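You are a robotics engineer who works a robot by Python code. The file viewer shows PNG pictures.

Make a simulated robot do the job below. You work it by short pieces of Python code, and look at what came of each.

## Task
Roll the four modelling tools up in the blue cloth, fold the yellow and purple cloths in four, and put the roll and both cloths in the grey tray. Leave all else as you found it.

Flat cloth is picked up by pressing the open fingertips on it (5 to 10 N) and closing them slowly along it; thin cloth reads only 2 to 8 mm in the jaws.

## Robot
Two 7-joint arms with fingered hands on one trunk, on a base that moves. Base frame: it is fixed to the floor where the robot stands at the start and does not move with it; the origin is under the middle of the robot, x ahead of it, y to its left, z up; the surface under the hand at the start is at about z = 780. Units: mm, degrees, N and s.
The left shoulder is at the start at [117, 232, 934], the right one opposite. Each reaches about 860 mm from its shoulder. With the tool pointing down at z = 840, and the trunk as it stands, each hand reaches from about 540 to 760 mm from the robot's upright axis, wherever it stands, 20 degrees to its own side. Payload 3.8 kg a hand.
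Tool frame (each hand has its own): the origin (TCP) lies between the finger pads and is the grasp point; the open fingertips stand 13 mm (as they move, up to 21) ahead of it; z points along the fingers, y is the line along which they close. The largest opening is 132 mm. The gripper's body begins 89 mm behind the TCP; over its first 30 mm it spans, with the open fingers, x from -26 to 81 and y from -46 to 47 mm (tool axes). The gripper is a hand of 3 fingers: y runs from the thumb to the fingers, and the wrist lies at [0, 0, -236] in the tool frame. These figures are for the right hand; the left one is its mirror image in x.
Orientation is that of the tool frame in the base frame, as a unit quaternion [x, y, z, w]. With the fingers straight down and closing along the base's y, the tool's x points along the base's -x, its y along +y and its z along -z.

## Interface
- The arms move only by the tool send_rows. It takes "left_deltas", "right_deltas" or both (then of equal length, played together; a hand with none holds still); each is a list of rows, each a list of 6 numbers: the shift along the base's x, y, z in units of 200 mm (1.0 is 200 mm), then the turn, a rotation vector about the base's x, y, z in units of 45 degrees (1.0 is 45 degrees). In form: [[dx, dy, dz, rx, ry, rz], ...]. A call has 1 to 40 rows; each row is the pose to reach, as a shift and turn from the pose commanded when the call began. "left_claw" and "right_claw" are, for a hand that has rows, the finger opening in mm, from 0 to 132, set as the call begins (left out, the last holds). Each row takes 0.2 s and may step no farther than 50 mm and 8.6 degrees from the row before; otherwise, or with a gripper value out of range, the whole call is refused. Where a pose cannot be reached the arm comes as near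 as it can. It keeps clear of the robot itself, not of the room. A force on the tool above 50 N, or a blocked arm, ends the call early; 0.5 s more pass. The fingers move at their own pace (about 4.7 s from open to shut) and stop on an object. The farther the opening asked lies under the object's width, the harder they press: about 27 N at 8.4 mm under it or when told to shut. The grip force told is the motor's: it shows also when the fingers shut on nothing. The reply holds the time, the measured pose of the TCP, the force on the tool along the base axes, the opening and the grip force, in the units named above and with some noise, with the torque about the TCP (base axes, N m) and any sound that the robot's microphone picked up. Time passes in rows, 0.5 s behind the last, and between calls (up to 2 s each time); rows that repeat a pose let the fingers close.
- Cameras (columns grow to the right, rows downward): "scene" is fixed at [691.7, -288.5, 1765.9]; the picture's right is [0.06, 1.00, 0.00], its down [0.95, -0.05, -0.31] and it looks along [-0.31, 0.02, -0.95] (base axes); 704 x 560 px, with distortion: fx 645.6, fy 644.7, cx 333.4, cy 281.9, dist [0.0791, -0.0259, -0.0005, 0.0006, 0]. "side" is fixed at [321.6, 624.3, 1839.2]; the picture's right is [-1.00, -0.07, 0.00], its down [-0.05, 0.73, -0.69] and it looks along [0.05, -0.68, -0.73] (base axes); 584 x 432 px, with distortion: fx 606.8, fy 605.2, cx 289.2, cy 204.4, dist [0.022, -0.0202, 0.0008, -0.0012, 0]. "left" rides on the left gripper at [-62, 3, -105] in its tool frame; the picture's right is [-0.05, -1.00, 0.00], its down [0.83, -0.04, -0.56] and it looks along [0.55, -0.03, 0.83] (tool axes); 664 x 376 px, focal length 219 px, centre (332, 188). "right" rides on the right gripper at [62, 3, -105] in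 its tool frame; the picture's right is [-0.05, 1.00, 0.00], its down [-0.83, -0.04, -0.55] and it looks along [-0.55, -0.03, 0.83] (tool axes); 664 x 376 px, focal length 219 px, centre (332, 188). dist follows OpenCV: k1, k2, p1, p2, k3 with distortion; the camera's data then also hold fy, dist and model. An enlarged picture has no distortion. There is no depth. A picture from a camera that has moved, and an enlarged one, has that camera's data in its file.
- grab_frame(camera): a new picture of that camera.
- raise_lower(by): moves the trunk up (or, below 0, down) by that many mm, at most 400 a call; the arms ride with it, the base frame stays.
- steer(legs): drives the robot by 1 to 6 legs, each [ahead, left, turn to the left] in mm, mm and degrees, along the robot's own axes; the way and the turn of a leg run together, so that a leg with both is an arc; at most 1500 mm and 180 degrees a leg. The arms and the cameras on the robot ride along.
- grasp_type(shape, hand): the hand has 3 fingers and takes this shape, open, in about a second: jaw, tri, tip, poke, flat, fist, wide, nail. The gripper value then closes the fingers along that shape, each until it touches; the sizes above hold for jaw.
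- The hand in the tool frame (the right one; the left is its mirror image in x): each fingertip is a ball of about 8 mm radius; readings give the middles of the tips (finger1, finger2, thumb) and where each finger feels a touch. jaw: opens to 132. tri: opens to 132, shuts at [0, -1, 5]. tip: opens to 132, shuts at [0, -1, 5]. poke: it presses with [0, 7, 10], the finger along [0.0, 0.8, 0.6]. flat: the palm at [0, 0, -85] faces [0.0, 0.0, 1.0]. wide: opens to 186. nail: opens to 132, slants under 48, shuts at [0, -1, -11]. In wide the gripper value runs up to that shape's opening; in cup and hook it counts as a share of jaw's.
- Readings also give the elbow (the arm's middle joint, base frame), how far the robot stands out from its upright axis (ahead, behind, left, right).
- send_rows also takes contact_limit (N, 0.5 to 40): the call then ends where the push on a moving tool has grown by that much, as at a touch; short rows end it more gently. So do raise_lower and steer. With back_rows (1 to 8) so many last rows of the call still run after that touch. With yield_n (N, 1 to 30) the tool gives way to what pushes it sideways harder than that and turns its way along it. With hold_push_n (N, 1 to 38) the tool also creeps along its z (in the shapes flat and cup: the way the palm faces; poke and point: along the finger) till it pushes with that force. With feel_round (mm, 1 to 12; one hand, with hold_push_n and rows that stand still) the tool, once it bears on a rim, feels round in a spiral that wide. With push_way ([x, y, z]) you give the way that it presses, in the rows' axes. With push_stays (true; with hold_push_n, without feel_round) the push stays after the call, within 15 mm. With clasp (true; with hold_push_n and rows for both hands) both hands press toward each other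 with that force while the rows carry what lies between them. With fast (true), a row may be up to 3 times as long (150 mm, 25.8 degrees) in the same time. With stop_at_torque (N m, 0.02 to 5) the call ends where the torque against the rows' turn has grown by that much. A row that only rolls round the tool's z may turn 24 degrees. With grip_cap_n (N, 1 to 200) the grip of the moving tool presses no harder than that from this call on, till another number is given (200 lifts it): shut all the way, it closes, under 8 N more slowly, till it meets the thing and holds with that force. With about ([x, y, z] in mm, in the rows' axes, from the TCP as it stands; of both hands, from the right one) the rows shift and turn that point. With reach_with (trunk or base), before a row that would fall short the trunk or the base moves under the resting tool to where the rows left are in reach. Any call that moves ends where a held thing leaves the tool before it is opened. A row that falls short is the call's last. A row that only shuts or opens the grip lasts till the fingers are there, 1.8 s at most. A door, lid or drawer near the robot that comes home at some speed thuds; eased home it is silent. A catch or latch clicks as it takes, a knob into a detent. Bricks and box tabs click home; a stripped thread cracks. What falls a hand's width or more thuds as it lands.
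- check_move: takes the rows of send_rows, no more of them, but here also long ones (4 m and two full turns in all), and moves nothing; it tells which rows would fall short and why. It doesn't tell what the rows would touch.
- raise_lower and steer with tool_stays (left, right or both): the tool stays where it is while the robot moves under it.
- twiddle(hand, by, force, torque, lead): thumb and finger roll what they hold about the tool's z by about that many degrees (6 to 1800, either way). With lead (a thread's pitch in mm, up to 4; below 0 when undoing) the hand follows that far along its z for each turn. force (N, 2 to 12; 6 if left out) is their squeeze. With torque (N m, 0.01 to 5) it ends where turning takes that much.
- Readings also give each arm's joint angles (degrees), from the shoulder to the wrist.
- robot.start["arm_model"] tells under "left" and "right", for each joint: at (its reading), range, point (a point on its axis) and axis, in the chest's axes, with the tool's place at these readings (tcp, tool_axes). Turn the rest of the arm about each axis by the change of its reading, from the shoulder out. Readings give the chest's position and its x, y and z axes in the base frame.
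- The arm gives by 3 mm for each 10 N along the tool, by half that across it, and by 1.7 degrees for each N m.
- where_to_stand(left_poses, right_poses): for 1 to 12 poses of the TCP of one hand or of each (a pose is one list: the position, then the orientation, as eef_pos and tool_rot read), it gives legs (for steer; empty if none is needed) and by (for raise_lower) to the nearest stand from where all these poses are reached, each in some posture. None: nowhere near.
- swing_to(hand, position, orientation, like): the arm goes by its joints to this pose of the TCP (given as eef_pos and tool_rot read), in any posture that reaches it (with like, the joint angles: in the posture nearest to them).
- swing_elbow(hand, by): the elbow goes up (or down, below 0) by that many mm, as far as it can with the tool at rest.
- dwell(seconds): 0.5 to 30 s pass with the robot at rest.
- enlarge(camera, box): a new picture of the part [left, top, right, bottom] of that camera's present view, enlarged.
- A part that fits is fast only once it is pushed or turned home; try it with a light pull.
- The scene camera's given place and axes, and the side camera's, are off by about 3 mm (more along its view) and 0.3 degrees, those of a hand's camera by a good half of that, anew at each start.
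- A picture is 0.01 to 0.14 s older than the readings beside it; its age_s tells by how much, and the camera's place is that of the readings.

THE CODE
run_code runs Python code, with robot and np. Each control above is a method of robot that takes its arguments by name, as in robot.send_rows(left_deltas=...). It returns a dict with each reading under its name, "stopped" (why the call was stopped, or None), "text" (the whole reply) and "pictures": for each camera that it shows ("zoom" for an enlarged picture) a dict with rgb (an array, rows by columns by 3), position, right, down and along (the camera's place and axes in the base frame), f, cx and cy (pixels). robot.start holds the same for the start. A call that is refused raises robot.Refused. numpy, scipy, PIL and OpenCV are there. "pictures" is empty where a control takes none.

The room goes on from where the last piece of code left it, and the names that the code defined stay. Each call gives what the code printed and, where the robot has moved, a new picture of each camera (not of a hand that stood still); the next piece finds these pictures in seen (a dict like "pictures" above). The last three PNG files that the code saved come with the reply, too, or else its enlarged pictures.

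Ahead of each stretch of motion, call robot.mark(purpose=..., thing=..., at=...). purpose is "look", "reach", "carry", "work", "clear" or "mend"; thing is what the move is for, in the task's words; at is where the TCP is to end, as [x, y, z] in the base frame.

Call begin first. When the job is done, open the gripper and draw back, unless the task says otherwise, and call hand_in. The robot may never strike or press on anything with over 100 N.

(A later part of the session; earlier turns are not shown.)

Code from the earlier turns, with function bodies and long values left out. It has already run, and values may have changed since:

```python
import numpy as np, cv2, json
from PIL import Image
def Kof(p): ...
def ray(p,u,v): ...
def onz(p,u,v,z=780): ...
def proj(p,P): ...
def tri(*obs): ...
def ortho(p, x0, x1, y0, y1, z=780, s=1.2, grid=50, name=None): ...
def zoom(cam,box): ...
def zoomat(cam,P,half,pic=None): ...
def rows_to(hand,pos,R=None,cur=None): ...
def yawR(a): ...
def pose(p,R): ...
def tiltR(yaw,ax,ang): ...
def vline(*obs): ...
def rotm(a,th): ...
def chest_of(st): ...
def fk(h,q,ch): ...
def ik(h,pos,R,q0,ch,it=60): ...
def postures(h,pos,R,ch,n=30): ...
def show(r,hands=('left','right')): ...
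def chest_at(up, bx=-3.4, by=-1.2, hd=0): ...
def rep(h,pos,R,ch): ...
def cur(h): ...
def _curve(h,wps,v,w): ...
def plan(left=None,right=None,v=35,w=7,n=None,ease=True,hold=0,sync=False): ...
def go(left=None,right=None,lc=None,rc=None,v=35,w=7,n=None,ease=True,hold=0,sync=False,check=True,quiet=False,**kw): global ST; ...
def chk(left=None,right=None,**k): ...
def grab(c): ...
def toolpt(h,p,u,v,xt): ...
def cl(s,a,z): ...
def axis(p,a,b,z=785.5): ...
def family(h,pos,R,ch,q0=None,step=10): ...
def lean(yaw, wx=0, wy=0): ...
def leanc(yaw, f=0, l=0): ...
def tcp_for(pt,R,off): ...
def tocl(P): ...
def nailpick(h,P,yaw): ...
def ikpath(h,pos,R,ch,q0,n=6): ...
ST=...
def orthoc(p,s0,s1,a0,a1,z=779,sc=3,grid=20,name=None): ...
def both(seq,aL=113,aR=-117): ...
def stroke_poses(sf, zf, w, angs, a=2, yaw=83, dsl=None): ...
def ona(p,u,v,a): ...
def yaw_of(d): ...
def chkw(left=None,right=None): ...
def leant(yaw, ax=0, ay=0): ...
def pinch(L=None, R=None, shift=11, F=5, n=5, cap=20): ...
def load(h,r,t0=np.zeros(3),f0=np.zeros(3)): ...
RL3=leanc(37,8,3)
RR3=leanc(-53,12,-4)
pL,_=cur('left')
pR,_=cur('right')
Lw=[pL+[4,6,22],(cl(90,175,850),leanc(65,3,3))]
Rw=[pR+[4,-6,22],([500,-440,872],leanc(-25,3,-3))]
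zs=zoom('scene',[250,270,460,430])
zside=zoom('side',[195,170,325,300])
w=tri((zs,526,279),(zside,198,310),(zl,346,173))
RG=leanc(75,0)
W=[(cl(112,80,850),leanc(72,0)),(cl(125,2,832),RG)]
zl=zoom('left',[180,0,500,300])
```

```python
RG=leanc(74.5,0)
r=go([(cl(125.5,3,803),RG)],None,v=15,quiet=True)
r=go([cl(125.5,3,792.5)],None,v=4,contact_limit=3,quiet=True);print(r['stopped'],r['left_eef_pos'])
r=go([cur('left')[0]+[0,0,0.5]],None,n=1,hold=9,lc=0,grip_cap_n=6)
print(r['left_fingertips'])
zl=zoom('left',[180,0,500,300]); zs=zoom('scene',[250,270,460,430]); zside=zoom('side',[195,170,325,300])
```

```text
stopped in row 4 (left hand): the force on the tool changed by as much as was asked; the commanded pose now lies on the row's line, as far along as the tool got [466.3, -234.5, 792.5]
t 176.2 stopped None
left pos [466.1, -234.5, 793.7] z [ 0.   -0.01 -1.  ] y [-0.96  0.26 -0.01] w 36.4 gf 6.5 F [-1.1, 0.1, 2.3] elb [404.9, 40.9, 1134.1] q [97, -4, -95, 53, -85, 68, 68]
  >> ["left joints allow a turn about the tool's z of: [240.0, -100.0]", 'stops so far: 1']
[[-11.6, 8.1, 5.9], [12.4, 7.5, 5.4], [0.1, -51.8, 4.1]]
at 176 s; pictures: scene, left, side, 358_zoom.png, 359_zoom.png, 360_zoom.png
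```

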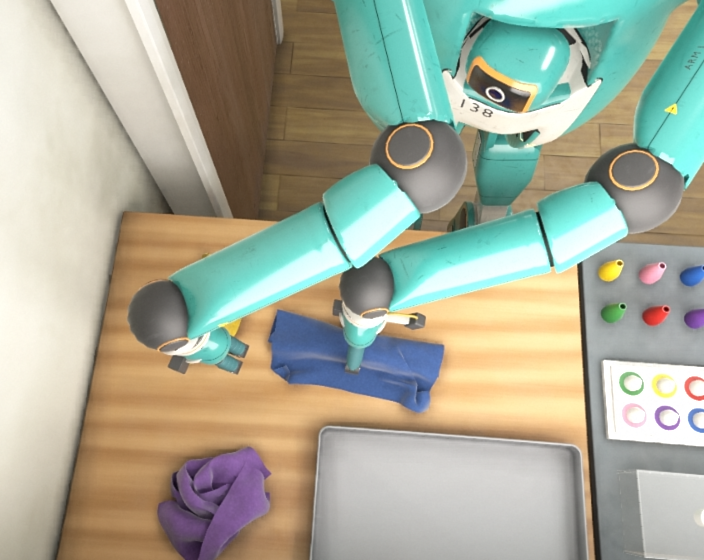

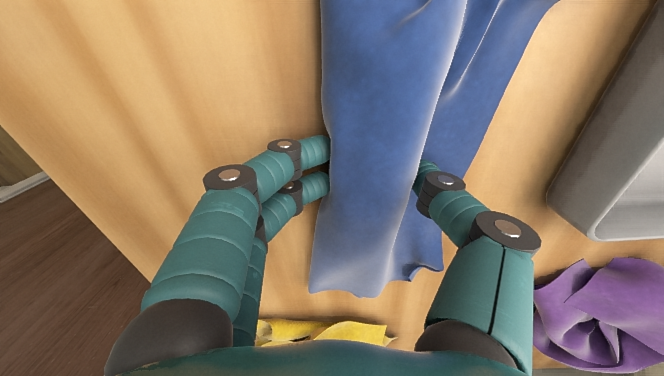

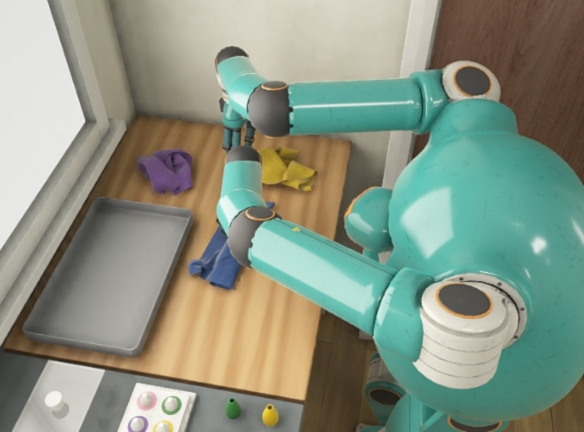

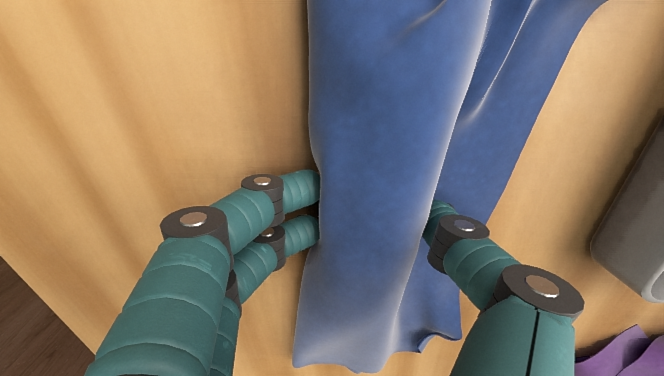

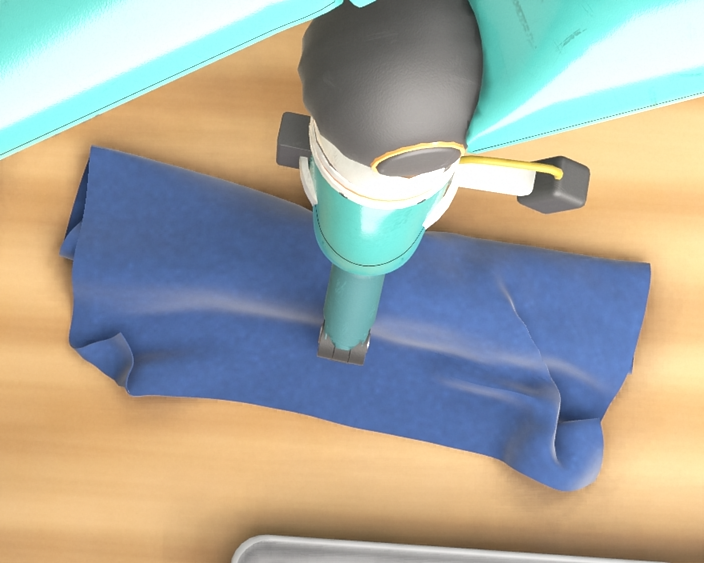

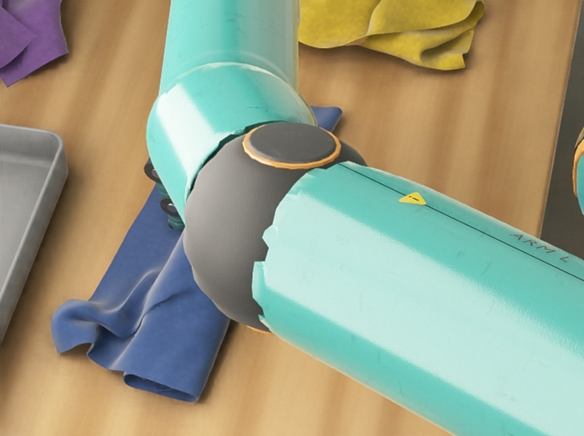

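```python
robot.mark(purpose='work',thing='blue cloth roll, lay it on its loose end',at=[480,50,795])
p,_=cur('left')
r=go([p+[0,0,3]],None,n=2,hold=2); print(r['left_fingertips'])
if r['left_grasp_force']>3:
    r=go([p+[0,0,35]],None,n=6); print(r['left_fingertips'])
zl=zoom('left',[180,0,500,300]); zs=zoom('scene',[250,270,460,430]); zside=zoom('side',[185,170,315,300])
```

```text
t 177.1 stopped None
left pos [466.2, -234.4, 795.7] z [ 0.   -0.01 -1.  ] y [-0.96  0.26 -0.01] w 36.4 gf 6.0 F [-0.3, -0.2, -0.5] elb [405.9, 41.1, 1136.0] q [97, -3, -95, 53, -85, 69, 69]
  >> ["left joints allow a turn about the tool's z of: [240.0, -100.0]", 'stops so far: 1']
[[-12.9, 6.7, 6.2], [12.4, 7.5, 5.4], [0.1, -51.8, 4.1]]
t 178.6 stopped None
left pos [466.4, -234.5, 828.7] z [ 0.   -0.01 -1.  ] y [-0.96  0.26 -0.  ] w 36.4 gf 6.2 F [-0.2, -0.2, -1.2] elb [413.0, 46.1, 1157.0] q [100, -1, -93, 57, -84, 71, 70]
  >> ["left joints allow a turn about the tool's z of: [240.0, -100.0]", 'stops so far: 1']
[[-12.9, 6.7, 6.2], [12.4, 7.5, 5.4], [0.1, -51.8, 4.1]]
at 179 s; pictures: scene, left, side, 366_zoom.png, 367_zoom.png, 368_zoom.png
```

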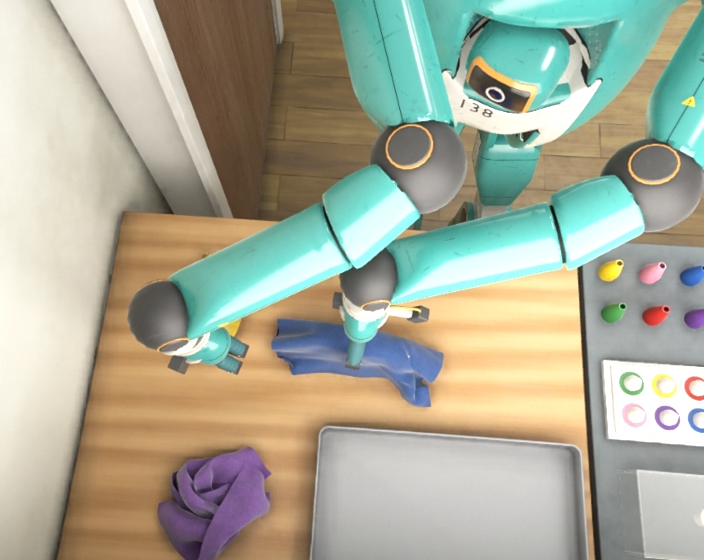

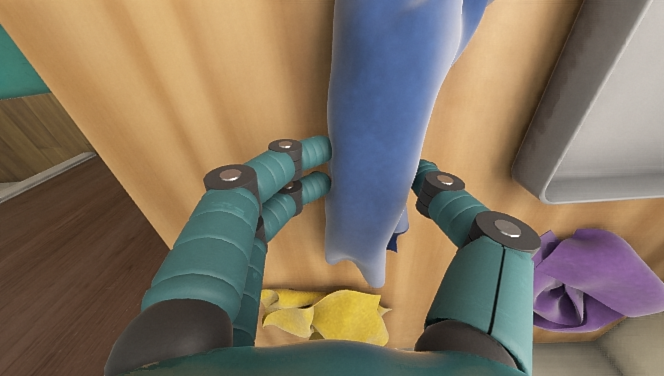

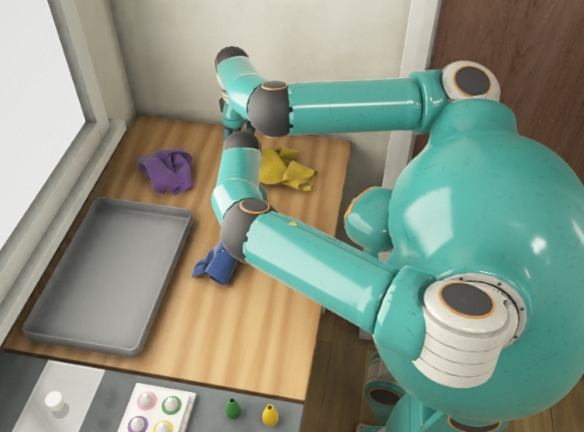

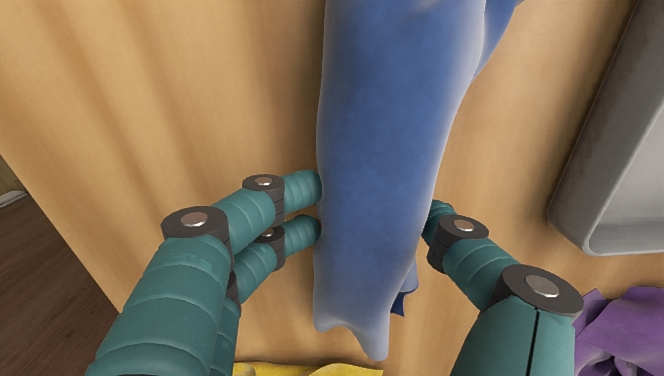

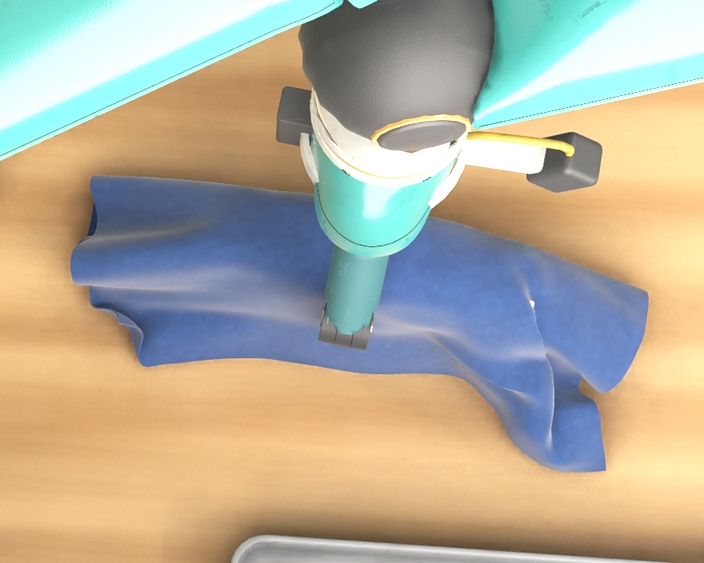

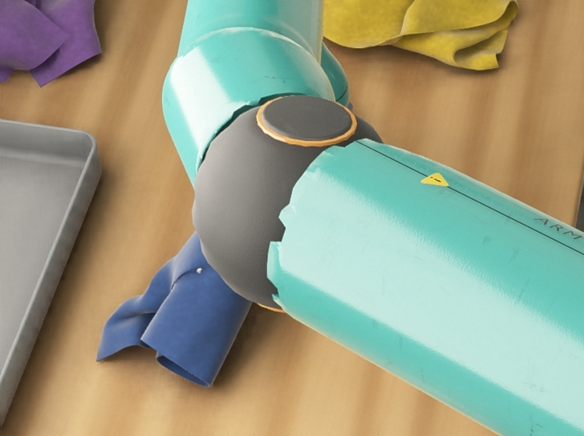

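```python
RP=yawR(171)
W=[([468,-225,876],leanc(82)),([474,-150,882],yawR(135)),([476,-75,874],RP)]
r=go(W,None,v=22,w=6.5)
zs=zoom('scene',[350,240,600,430]); zr=zoom('side',[130,220,330,370])
```

```text
Traceback (most recent call last):
  File "code76", line 4, in <module>
    r=go(W,None,v=22,w=6.5)
  File "code11", line 37, in go
    if 'every row is in reach' not in t: raise RuntimeError(t)
                                         ^^^^^^^^^^^^^^^^^^^^^
RuntimeError: left hand would fall short: row 3, 4, 5 (row 3: the arm would meet the other arm; short by 12.0 mm and 3.0 degrees; another posture of the arm reaches the last pose; with reach_with the robot looks for a place from which the rows are in reach)
left fingertips at the last pose, as now bent (base frame): [[463.0, -80.0, 868.0], [486.0, -85.0, 868.0], [484.0, -23.0, 870.0]]
at 179 s; pictures: scene, side
```

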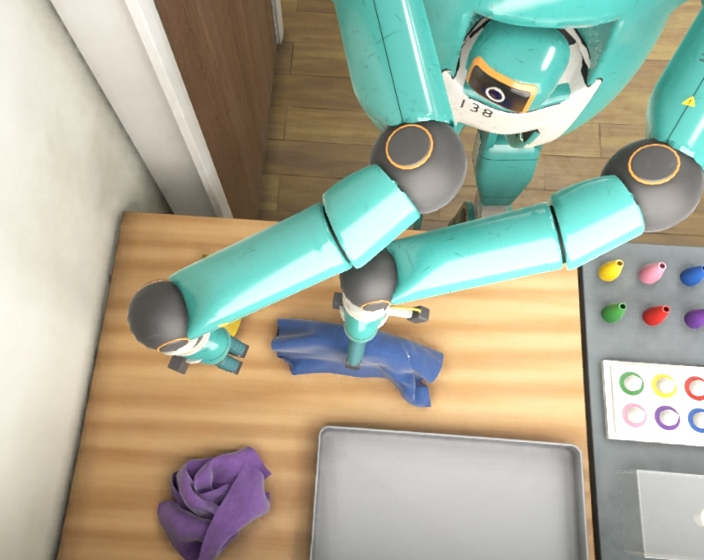

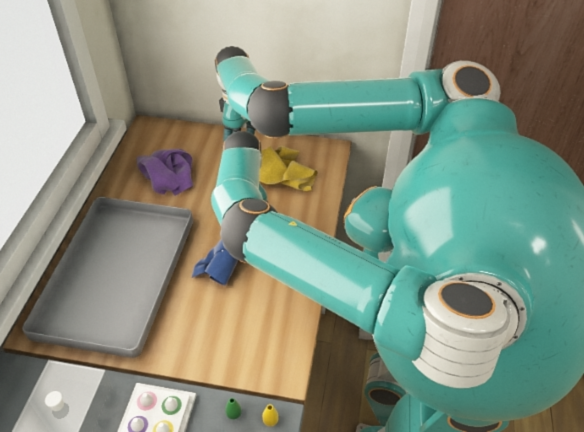

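```python
W=[([482,-222,856],leanc(80,3)),([490,-150,870],lean(130,3)),([478,-75,874],RP)]
r=go(W,None,v=22,w=6.5)
zs=zoom('scene',[350,240,600,430]); zr=zoom('side',[130,220,330,370])
```

```text
t 180.9 stopped stopped in row 9 (left hand): the held thing left the tool; the commanded pose is now the measured one
left pos [489.6, -162.2, 868.8] z [-0.05  0.   -1.  ] y [-0.84 -0.54  0.04] w 20.5 gf 0.1 F [-0.1, -0.1, -0.4] elb [449.8, 117.0, 1196.0] q [102, 15, -93, 73, -79, 72, 117]
  >> ["left joints allow a turn about the tool's z of: [290.0, -90.0]", 'stops so far: 1', 'stopped in row 9 (left hand): the held thing left the tool; the commanded pose is now the measured one']
at 181 s; pictures: scene, left, side, 374_zoom.png, 375_zoom.png
```

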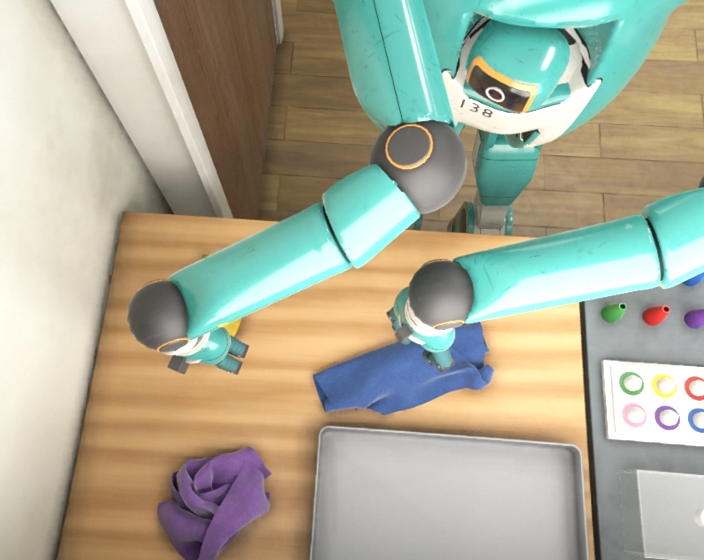

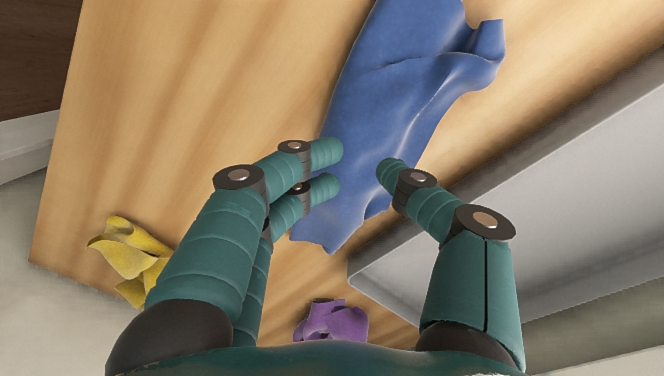

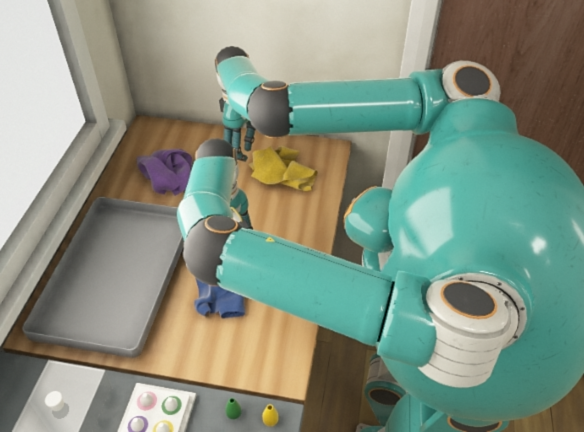

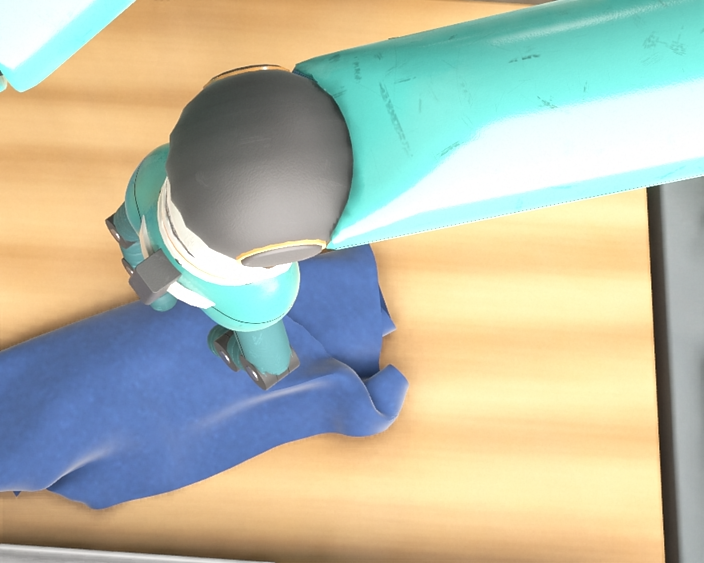

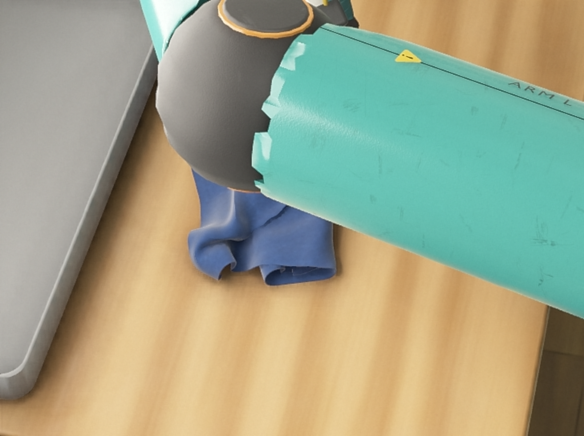

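```python
zl=zoom('left',[260,0,560,280]); zs=zoom('scene',[295,290,515,440]); 
ortho(grab('left'),420,640,-330,-20,z=783,s=3,grid=20,name='a.png');
Image.fromarray(zs['rgb']).save('b.png'); Image.fromarray(zl['rgb']).save('c.png')
```

```text
at 182 s; pictures: a.png, b.png, c.png
```

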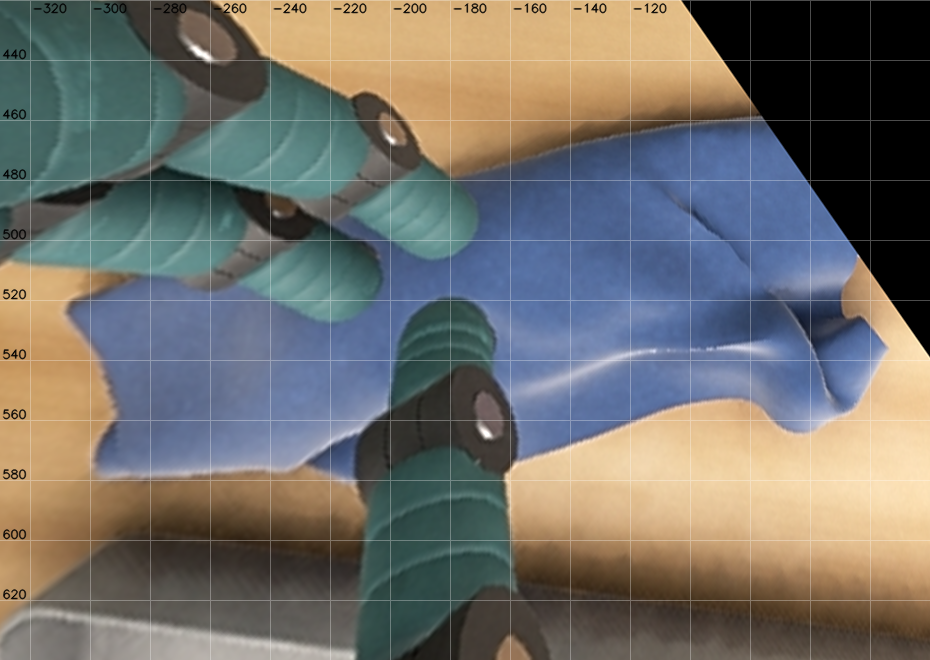

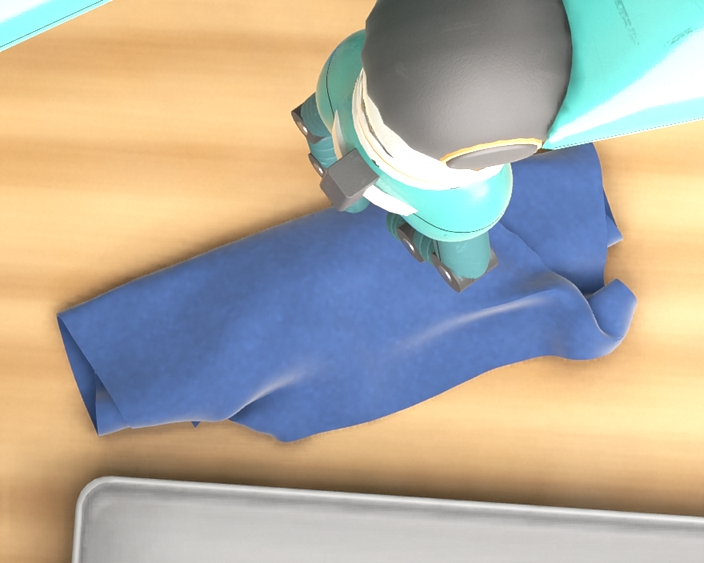

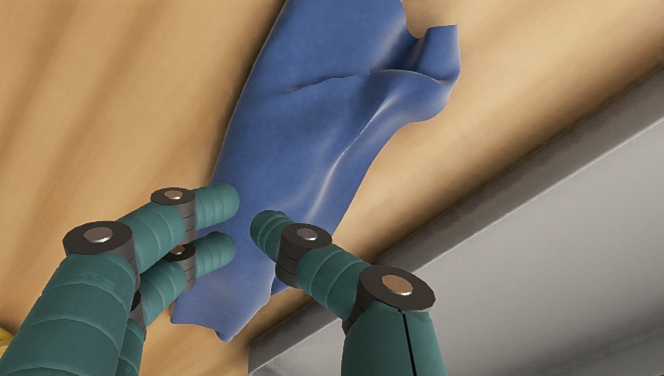

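```python
def epi(pa,qa,pb,poly):
    # point of picture a matched to the nearest point of a polyline in picture b
    best=None
    for (u0,v0),(u1,v1) in zip(poly[:-1],poly[1:]):
        for t in np.linspace(0,1,21):
            X,e=tri((pa,*qa),(pb,u0+(u1-u0)*t,v0+(v1-v0)*t))
            if best is None or e[0]<best[1]: best=(X,e[0])
    return best
for qa in[(440,328),(480,313),(530,303)]: print(epi(zs,qa,zl,[(310,215),(330,172),(350,145),(375,118),(395,92)]))
print('crumple',tri((zs,636,298),(zl,457,26)),tri((zs,619,277),(zl,428,27)))
print('ends',[onz(zs,*q_,783).round() for q_ in[(58,316),(97,435),(592,143),(622,240)]])
print('tail edge',[onz(zs,*q_,780).round() for q_ in[(285,442),(350,426),(400,408),(450,385),(500,366),(550,357)]])
zs2=zoom('scene',[395,340,505,420]); zl2=zoom('left',[340,0,520,180]); zs3=zoom('scene',[305,350,415,430])
```

```text
(array([ 538.8, -130.3,  788.5]), 0.0)
(array([ 533.5, -111.6,  792.9]), 0.1)
(array([531. , -88.4, 797.9]), 0.1)
crumple (array([531.4, -38.8, 795.8]), [0.8, 0.8]) (array([520.9, -45.9, 794.8]), [1.4, 1.4])
ends [array([ 522., -310.,  783.]), array([ 579., -294.,  783.]), array([452., -46., 783.]), array([501., -38., 783.])]
tail edge [array([ 587., -207.,  780.]), array([ 581., -176.,  780.]), array([ 574., -152.,  780.]), array([ 565., -127.,  780.]), array([ 557., -102.,  780.]), array([554., -78., 780.])]
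at 182 s; pictures: 380_zoom.png, 381_zoom.png, 382_zoom.png
```

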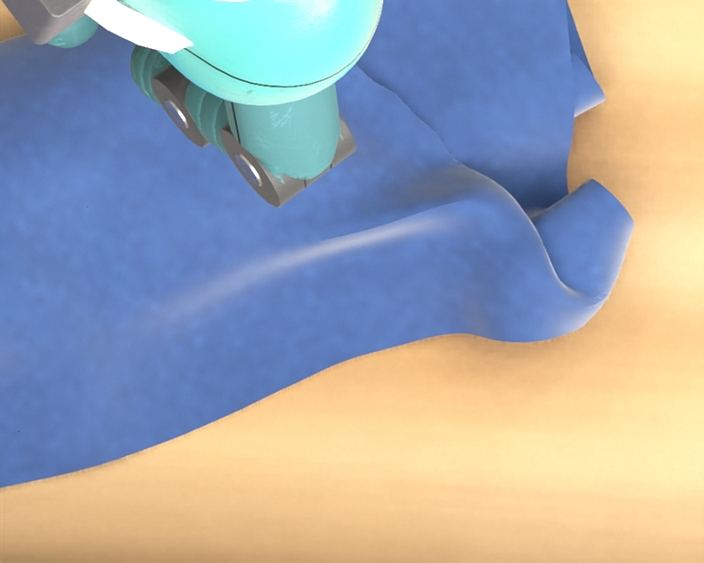

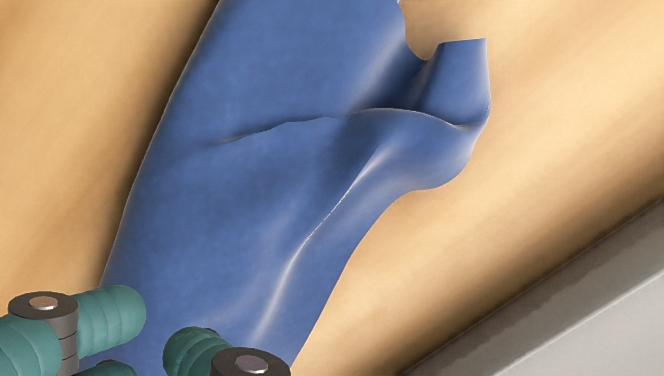

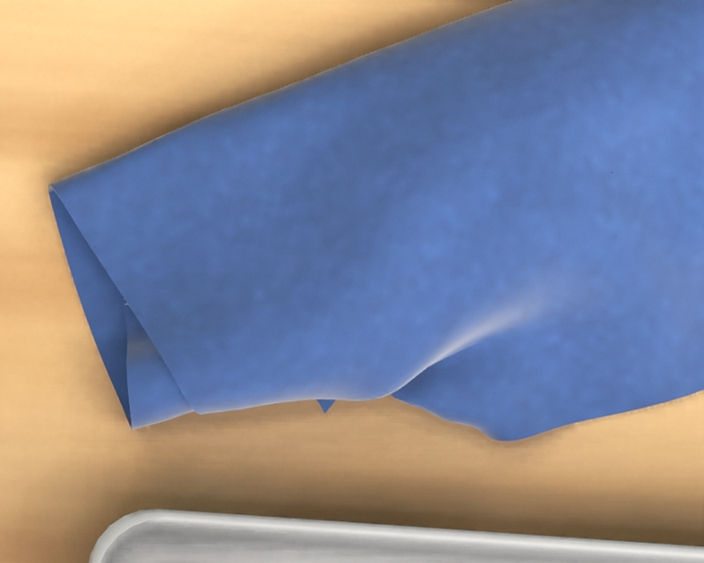

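```python
robot.mark(purpose='mend',thing='blue cloth, open the loosened roll',at=[545,-130,792])
r=go([([535,-135,850],yawR(110)),([544,-130,822],yawR(105))],None,lc=26,v=25)
pl=grab('left'); zl=zoom('left',[200,0,500,300])
ortho(pl,440,620,-240,-20,z=783,s=4,grid=20,name='a.png');
Image.fromarray(zl['rgb']).save('b.png')
```

```text
t 183.5 stopped None
left pos [544.1, -129.3, 821.8] z [ 0. -0. -1.] y [-0.97 -0.26 -0.  ] w 25.9 gf 0.1 F [-0.1, 0.0, -0.3] elb [455.0, 134.9, 1164.9] q [97, 16, -96, 67, -84, 68, 93]
  >> ["left joints allow a turn about the tool's z of: [260.0, -80.0]", 'stops so far: 1']
at 184 s; pictures: scene, left, side, a.png, b.png
```

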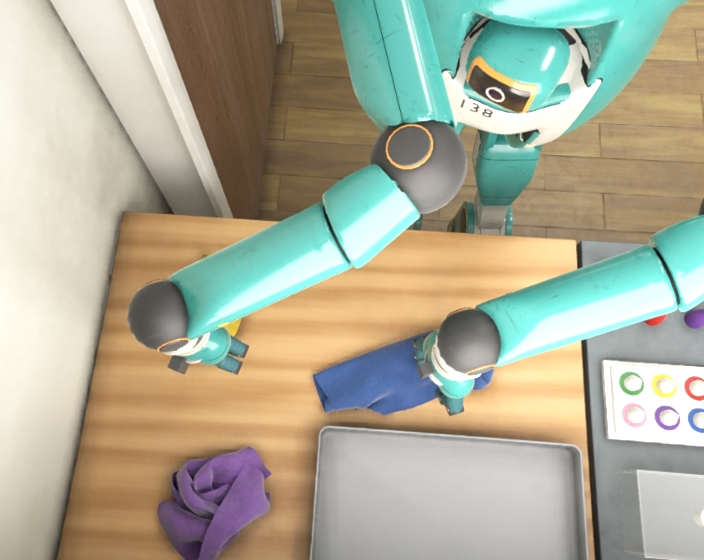

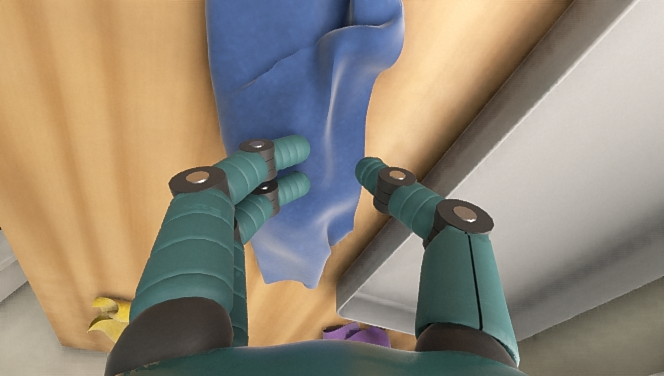

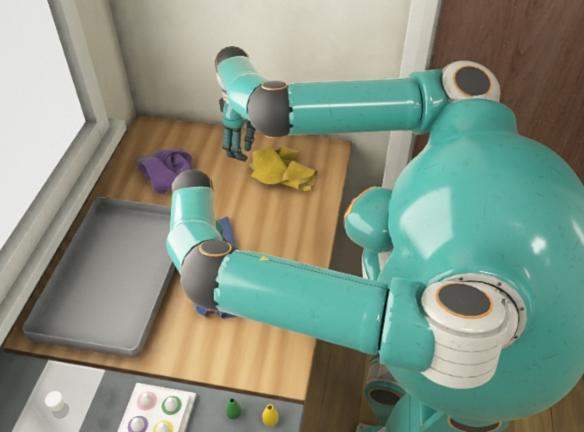

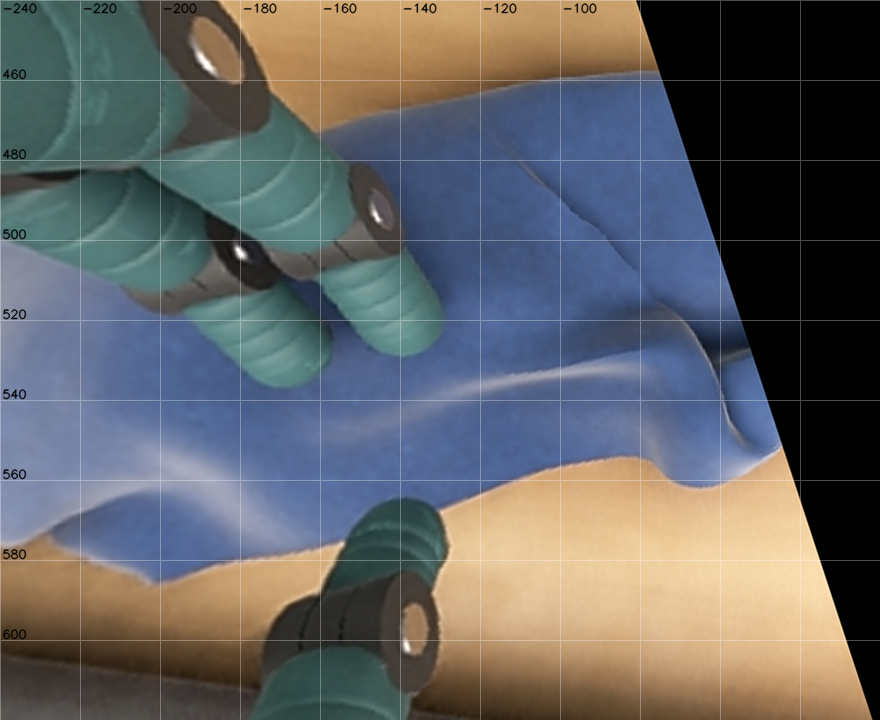

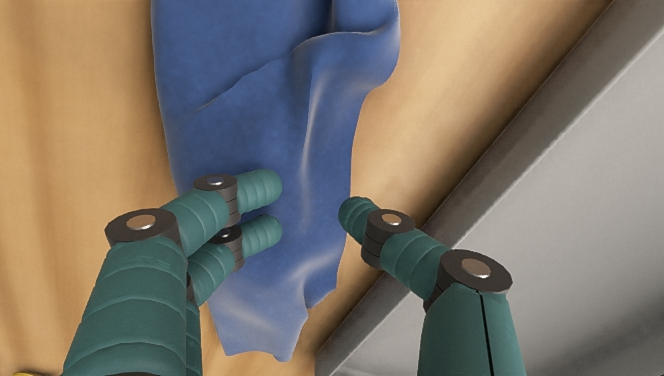

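```python
RT=leant(102,0,-1)
r=go([([537,-103,803],RT)],None,lc=23,v=15,quiet=True)
r=go([[537,-103,790]],None,v=4,contact_limit=3,quiet=True);print(r['stopped'],r['left_eef_pos'])
p,_=cur('left')
r=go([p+[-5,-1,-0.5]],None,n=4,ease=False,hold=3,lc=0,grip_cap_n=20,hold_push_n=4,check=False); print(r['left_fingertips'])
p,_=cur('left')
r=go([p+[-8,-6,35],p+[-35,-20,65]],None,v=14); print(r['left_fingertips'])
zs=zoom('scene',[295,290,515,440]); zl=zoom('left',[180,60,500,340])
```

```text
stopped in row 3 (left hand): the force on the tool changed by as much as was asked; the commanded pose now lies on the row's line, as far along as the tool got [537.3, -103.8, 804.8]
t 187.7 stopped None
left pos [531.7, -104.7, 801.9] z [-0.02  0.   -1.  ] y [-0.98 -0.21  0.02] w 0.0 gf 7.9 F [-0.8, 0.0, 3.7] elb [460.2, 158.1, 1158.3] q [95, 20, -97, 73, -85, 66, 91]
  >> ["left joints allow a turn about the tool's z of: [260.0, -80.0]", 'stops so far: 1']
[[-12.3, 2.7, 4.1], [12.3, 5.4, 4.3], [-0.1, 0.9, 2.7]]
t 189.6 stopped None
left pos [496.5, -124.9, 865.5] z [-0.02  0.   -1.  ] y [-0.98 -0.21  0.02] w 0.0 gf 2.5 F [-0.5, 0.1, -0.4] elb [461.0, 155.0, 1200.1] q [101, 21, -94, 82, -83, 70, 99]
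  >> ["left joints allow a turn about the tool's z of: [270.0, -70.0]", 'stops so far: 1']
[[-12.3, 2.7, 4.1], [11.7, 6.3, 4.4], [-0.1, -3.3, 2.5]]
at 190 s; pictures: scene, left, side, 395_zoom.png, 396_zoom.png
```

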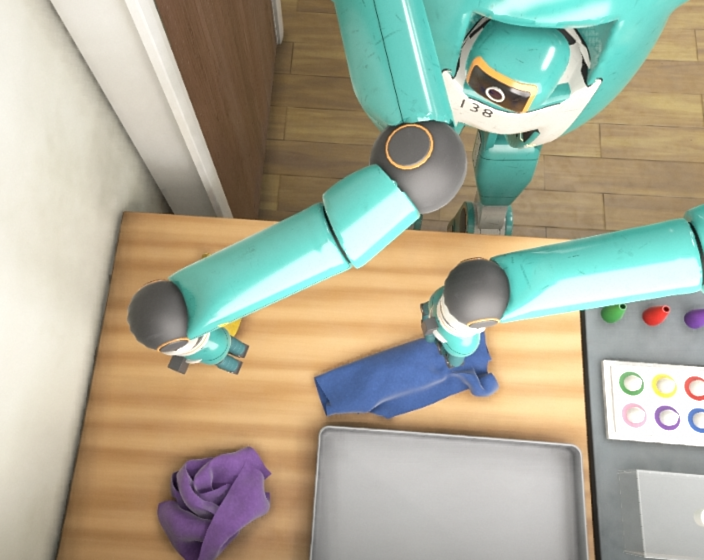

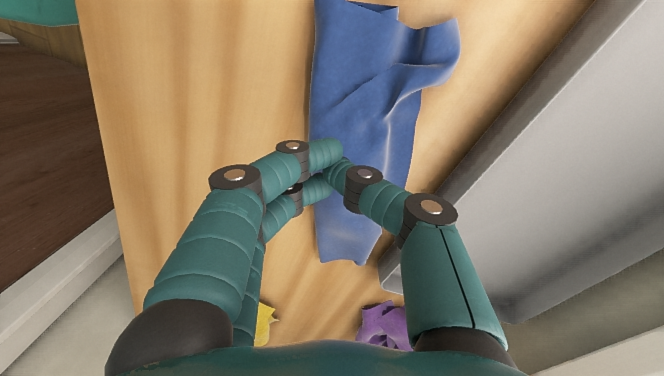

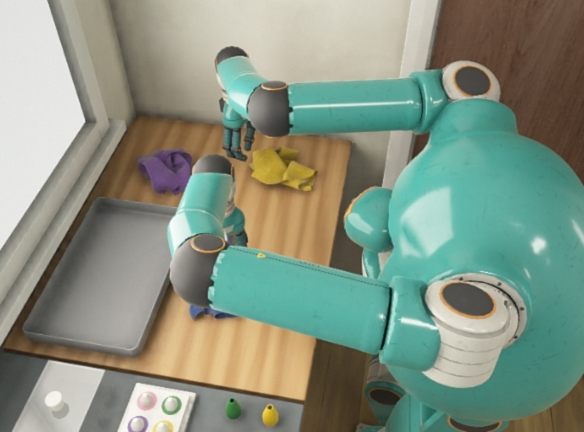

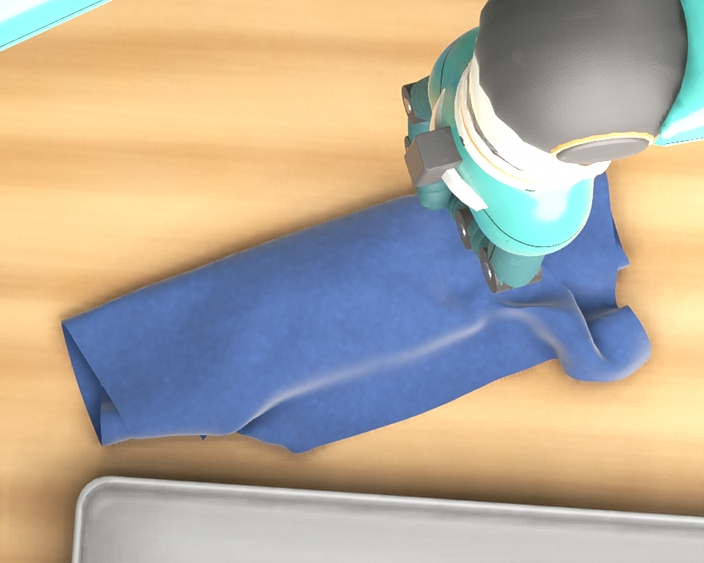

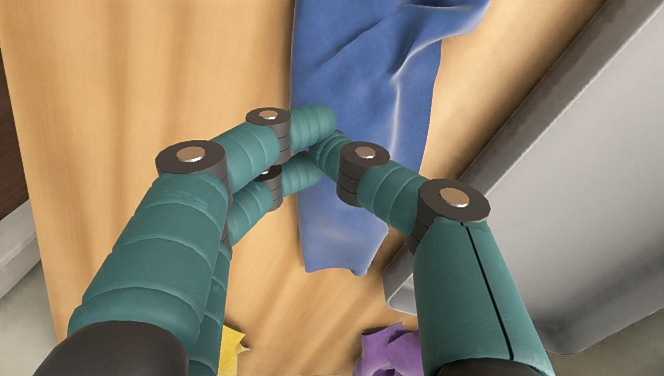

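```python
zs2=zoom('scene',[440,350,510,410]); zl2=zoom('left',[360,0,490,110]); zs3=zoom('side',[165,265,255,335])
```

```text
at 190 s; pictures: 398_zoom.png, 399_zoom.png, 400_zoom.png
```

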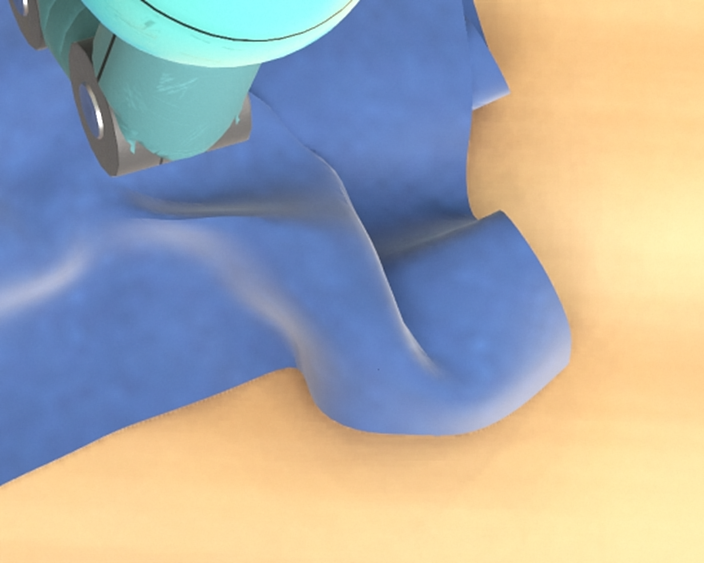

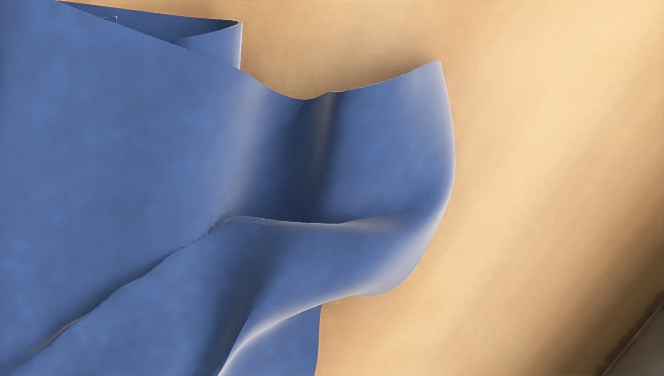

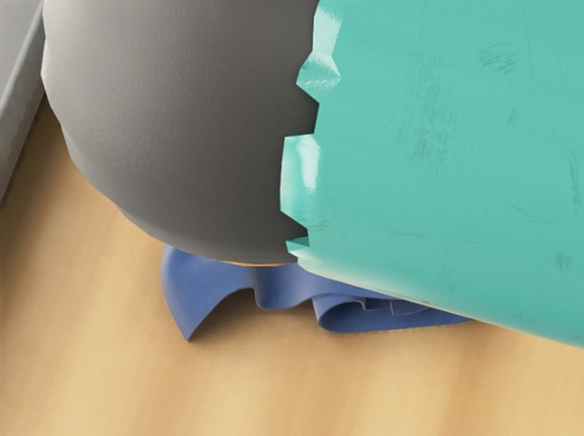

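```python
print(tri((zs2,502,211),(zl2,328,92),(zs3,253,290)),tri((zs2,570,350),(zl2,440,61),(zs3,187,343)),tri((zs2,509,92),(zl2,241,22)))
RT=leant(102,0,-0.5)
r=go([([535,-70,845],RT),([548,-53,806],RT)],None,lc=34,v=18,quiet=True)
r=go([[548,-53,791]],None,v=4,contact_limit=3)
zl=zoom('left',[200,70,480,250])
```

```text
(array([535.3, -43.7, 799.8]), [0.4, 3.3, 3.6]) (array([556.8, -31.8, 785.5]), [1.2, 2.0, 3.1]) (array([514. , -37.1, 789.7]), [0.1, 0.1])
t 193.5 stopped stopped in row 5 (left hand): the force on the tool changed by as much as was asked; the commanded pose now lies on the row's line, as far along as the tool got
left pos [547.6, -53.3, 792.8] z [-0.01 -0.   -1.  ] y [-0.98 -0.2   0.01] w 34.9 gf 0.1 F [0.0, 0.0, 0.8] elb [466.0, 204.0, 1158.0] q [93, 28, -98, 79, -88, 64, 90]
  >> ["left joints allow a turn about the tool's z of: [260.0, -80.0]", 'stops so far: 1', "stopped in row 5 (left hand): the force on the tool changed by as much as was asked; the commanded pose now lies on the row's line, as far along as the tool got"]
at 193 s; pictures: scene, left, side, 405_zoom.png
```

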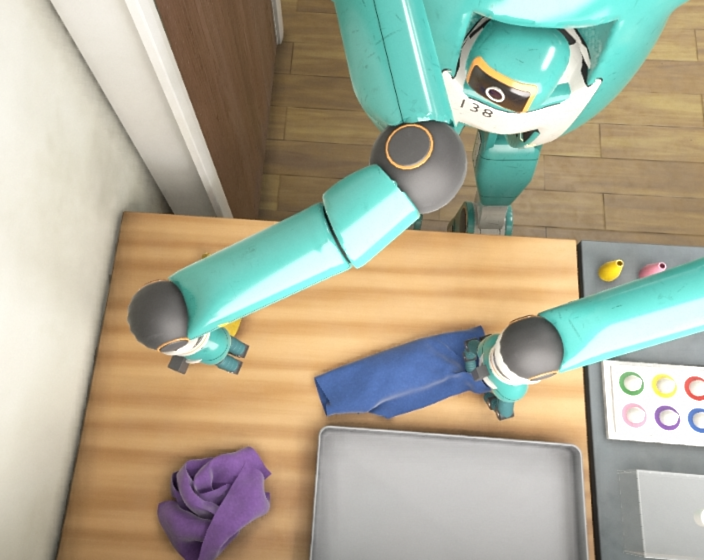

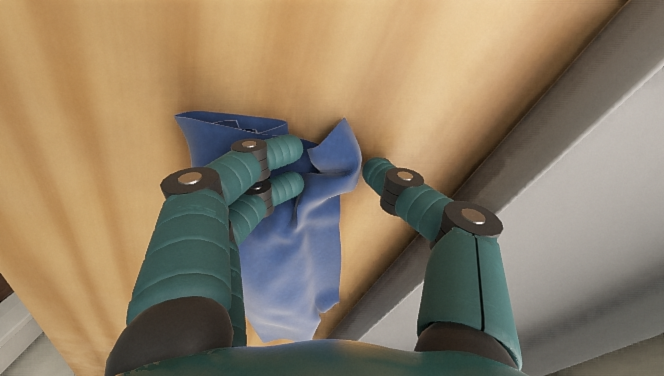

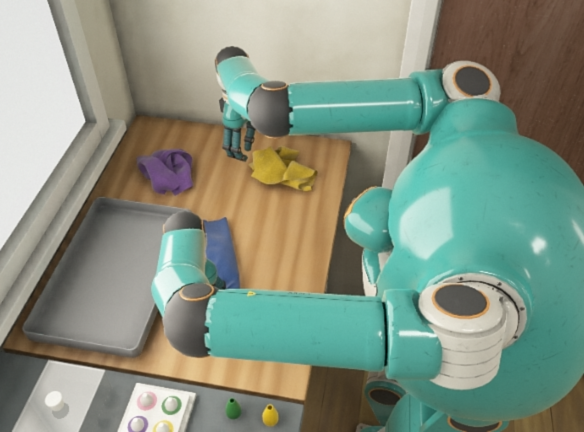

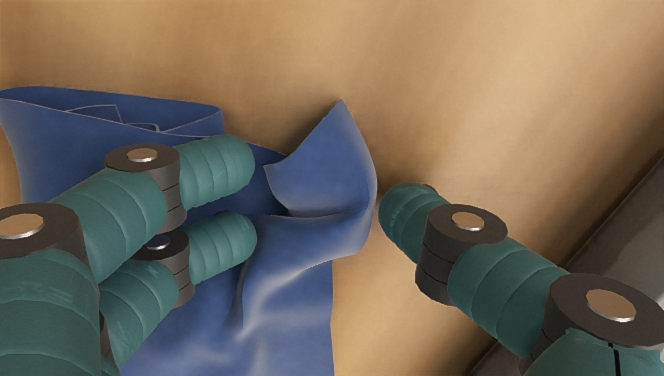

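```python
import inspect
p=grab('scene'); s=grab('side'); l=grab('left')
from PIL import Image
Image.fromarray(p['rgb']).save('/tmp/a.png');Image.fromarray(s['rgb']).save('/tmp/b.png');Image.fromarray(l['rgb']).save('/tmp/c.png')
print(ST.keys())
```

```text
dict_keys(['stopped', 'text', 't', 'left_eef_pos', 'left_tool_rot', 'left_wrist_force', 'left_torque', 'left_gripper_width', 'left_grasp_force', 'left_shape', 'left_fingertips', 'left_joint angles', 'left_elbow', 'right_eef_pos', 'right_tool_rot', 'right_wrist_force', 'right_torque', 'right_gripper_width', 'right_grasp_force', 'right_shape', 'right_fingertips', 'right_joint angles', 'right_elbow', 'right hand out of reach, approached as far as the arm can', 'trunk travel left (down, up)', 'robot x, y, heading', 'stands out', 'chest position', 'chest axes', 'pictures', "left joints allow a turn about the tool's z of", 'stops so far', 'stopped in leg 1', 'left_mean force', 'right_mean force', "right joints allow a turn about the tool's z of", 'left_touch', 'stopped in row 7 (left hand)', 'right_touch', 'stopped in row 3 (right hand)', 'stopped in row 4 (left hand)', 'stopped in row 8 (left hand)', 'stopped in row 9 (left hand)', 'stopped in row 3 (left hand)', 'stopped in row 5 (left hand)'])
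at 193 s; pictures: a.png, b.png, c.png
```

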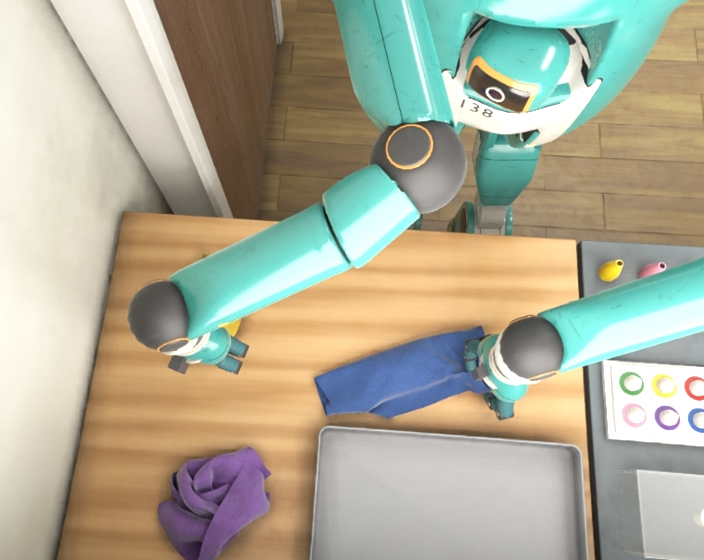

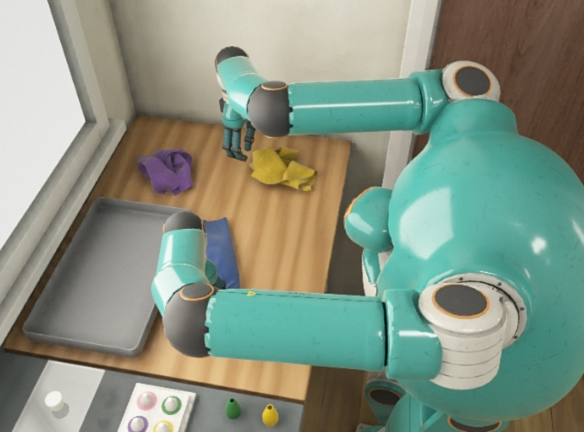

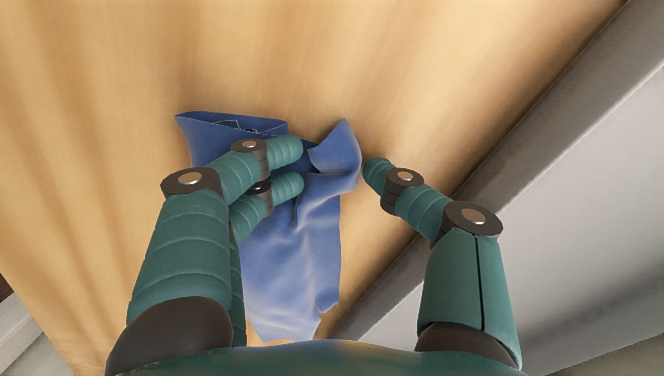

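```python
import dis
for h in ('left','right'):
    print(h, ST[h+'_eef_pos'], ST[h+'_tool_rot'], ST[h+'_gripper_width'], ST[h+'_fingertips'], ST[h+'_wrist_force'], ST[h+'_elbow'])
z=zoom('scene',[290,290,550,470]); Image.fromarray(z['rgb']).save('/tmp/a.png')
z2=zoom('left',[160,80,440,350]); Image.fromarray(z2['rgb']).save('/tmp/b.png')
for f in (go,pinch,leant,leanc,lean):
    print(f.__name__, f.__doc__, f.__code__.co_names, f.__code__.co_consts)
```

```text
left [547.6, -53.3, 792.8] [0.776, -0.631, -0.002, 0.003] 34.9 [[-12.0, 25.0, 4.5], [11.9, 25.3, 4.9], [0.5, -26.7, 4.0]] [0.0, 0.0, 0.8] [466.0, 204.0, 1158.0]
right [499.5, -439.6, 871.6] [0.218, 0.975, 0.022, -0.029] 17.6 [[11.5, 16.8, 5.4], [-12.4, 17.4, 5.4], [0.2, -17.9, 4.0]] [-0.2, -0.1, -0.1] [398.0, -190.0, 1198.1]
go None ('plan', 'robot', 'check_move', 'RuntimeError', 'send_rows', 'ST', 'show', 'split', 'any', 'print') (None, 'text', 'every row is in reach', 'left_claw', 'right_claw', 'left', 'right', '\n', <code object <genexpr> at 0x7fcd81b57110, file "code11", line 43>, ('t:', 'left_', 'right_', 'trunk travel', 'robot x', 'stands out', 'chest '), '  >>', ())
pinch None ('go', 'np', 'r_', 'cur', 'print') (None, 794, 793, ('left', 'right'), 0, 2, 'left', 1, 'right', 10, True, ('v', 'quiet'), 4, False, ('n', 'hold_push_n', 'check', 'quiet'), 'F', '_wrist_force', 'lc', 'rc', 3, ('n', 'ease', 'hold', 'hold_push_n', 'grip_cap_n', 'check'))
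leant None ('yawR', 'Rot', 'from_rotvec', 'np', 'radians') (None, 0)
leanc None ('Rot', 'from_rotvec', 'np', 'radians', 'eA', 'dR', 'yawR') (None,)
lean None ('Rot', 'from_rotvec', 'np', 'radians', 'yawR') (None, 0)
at 193 s; pictures: a.png, b.png
```

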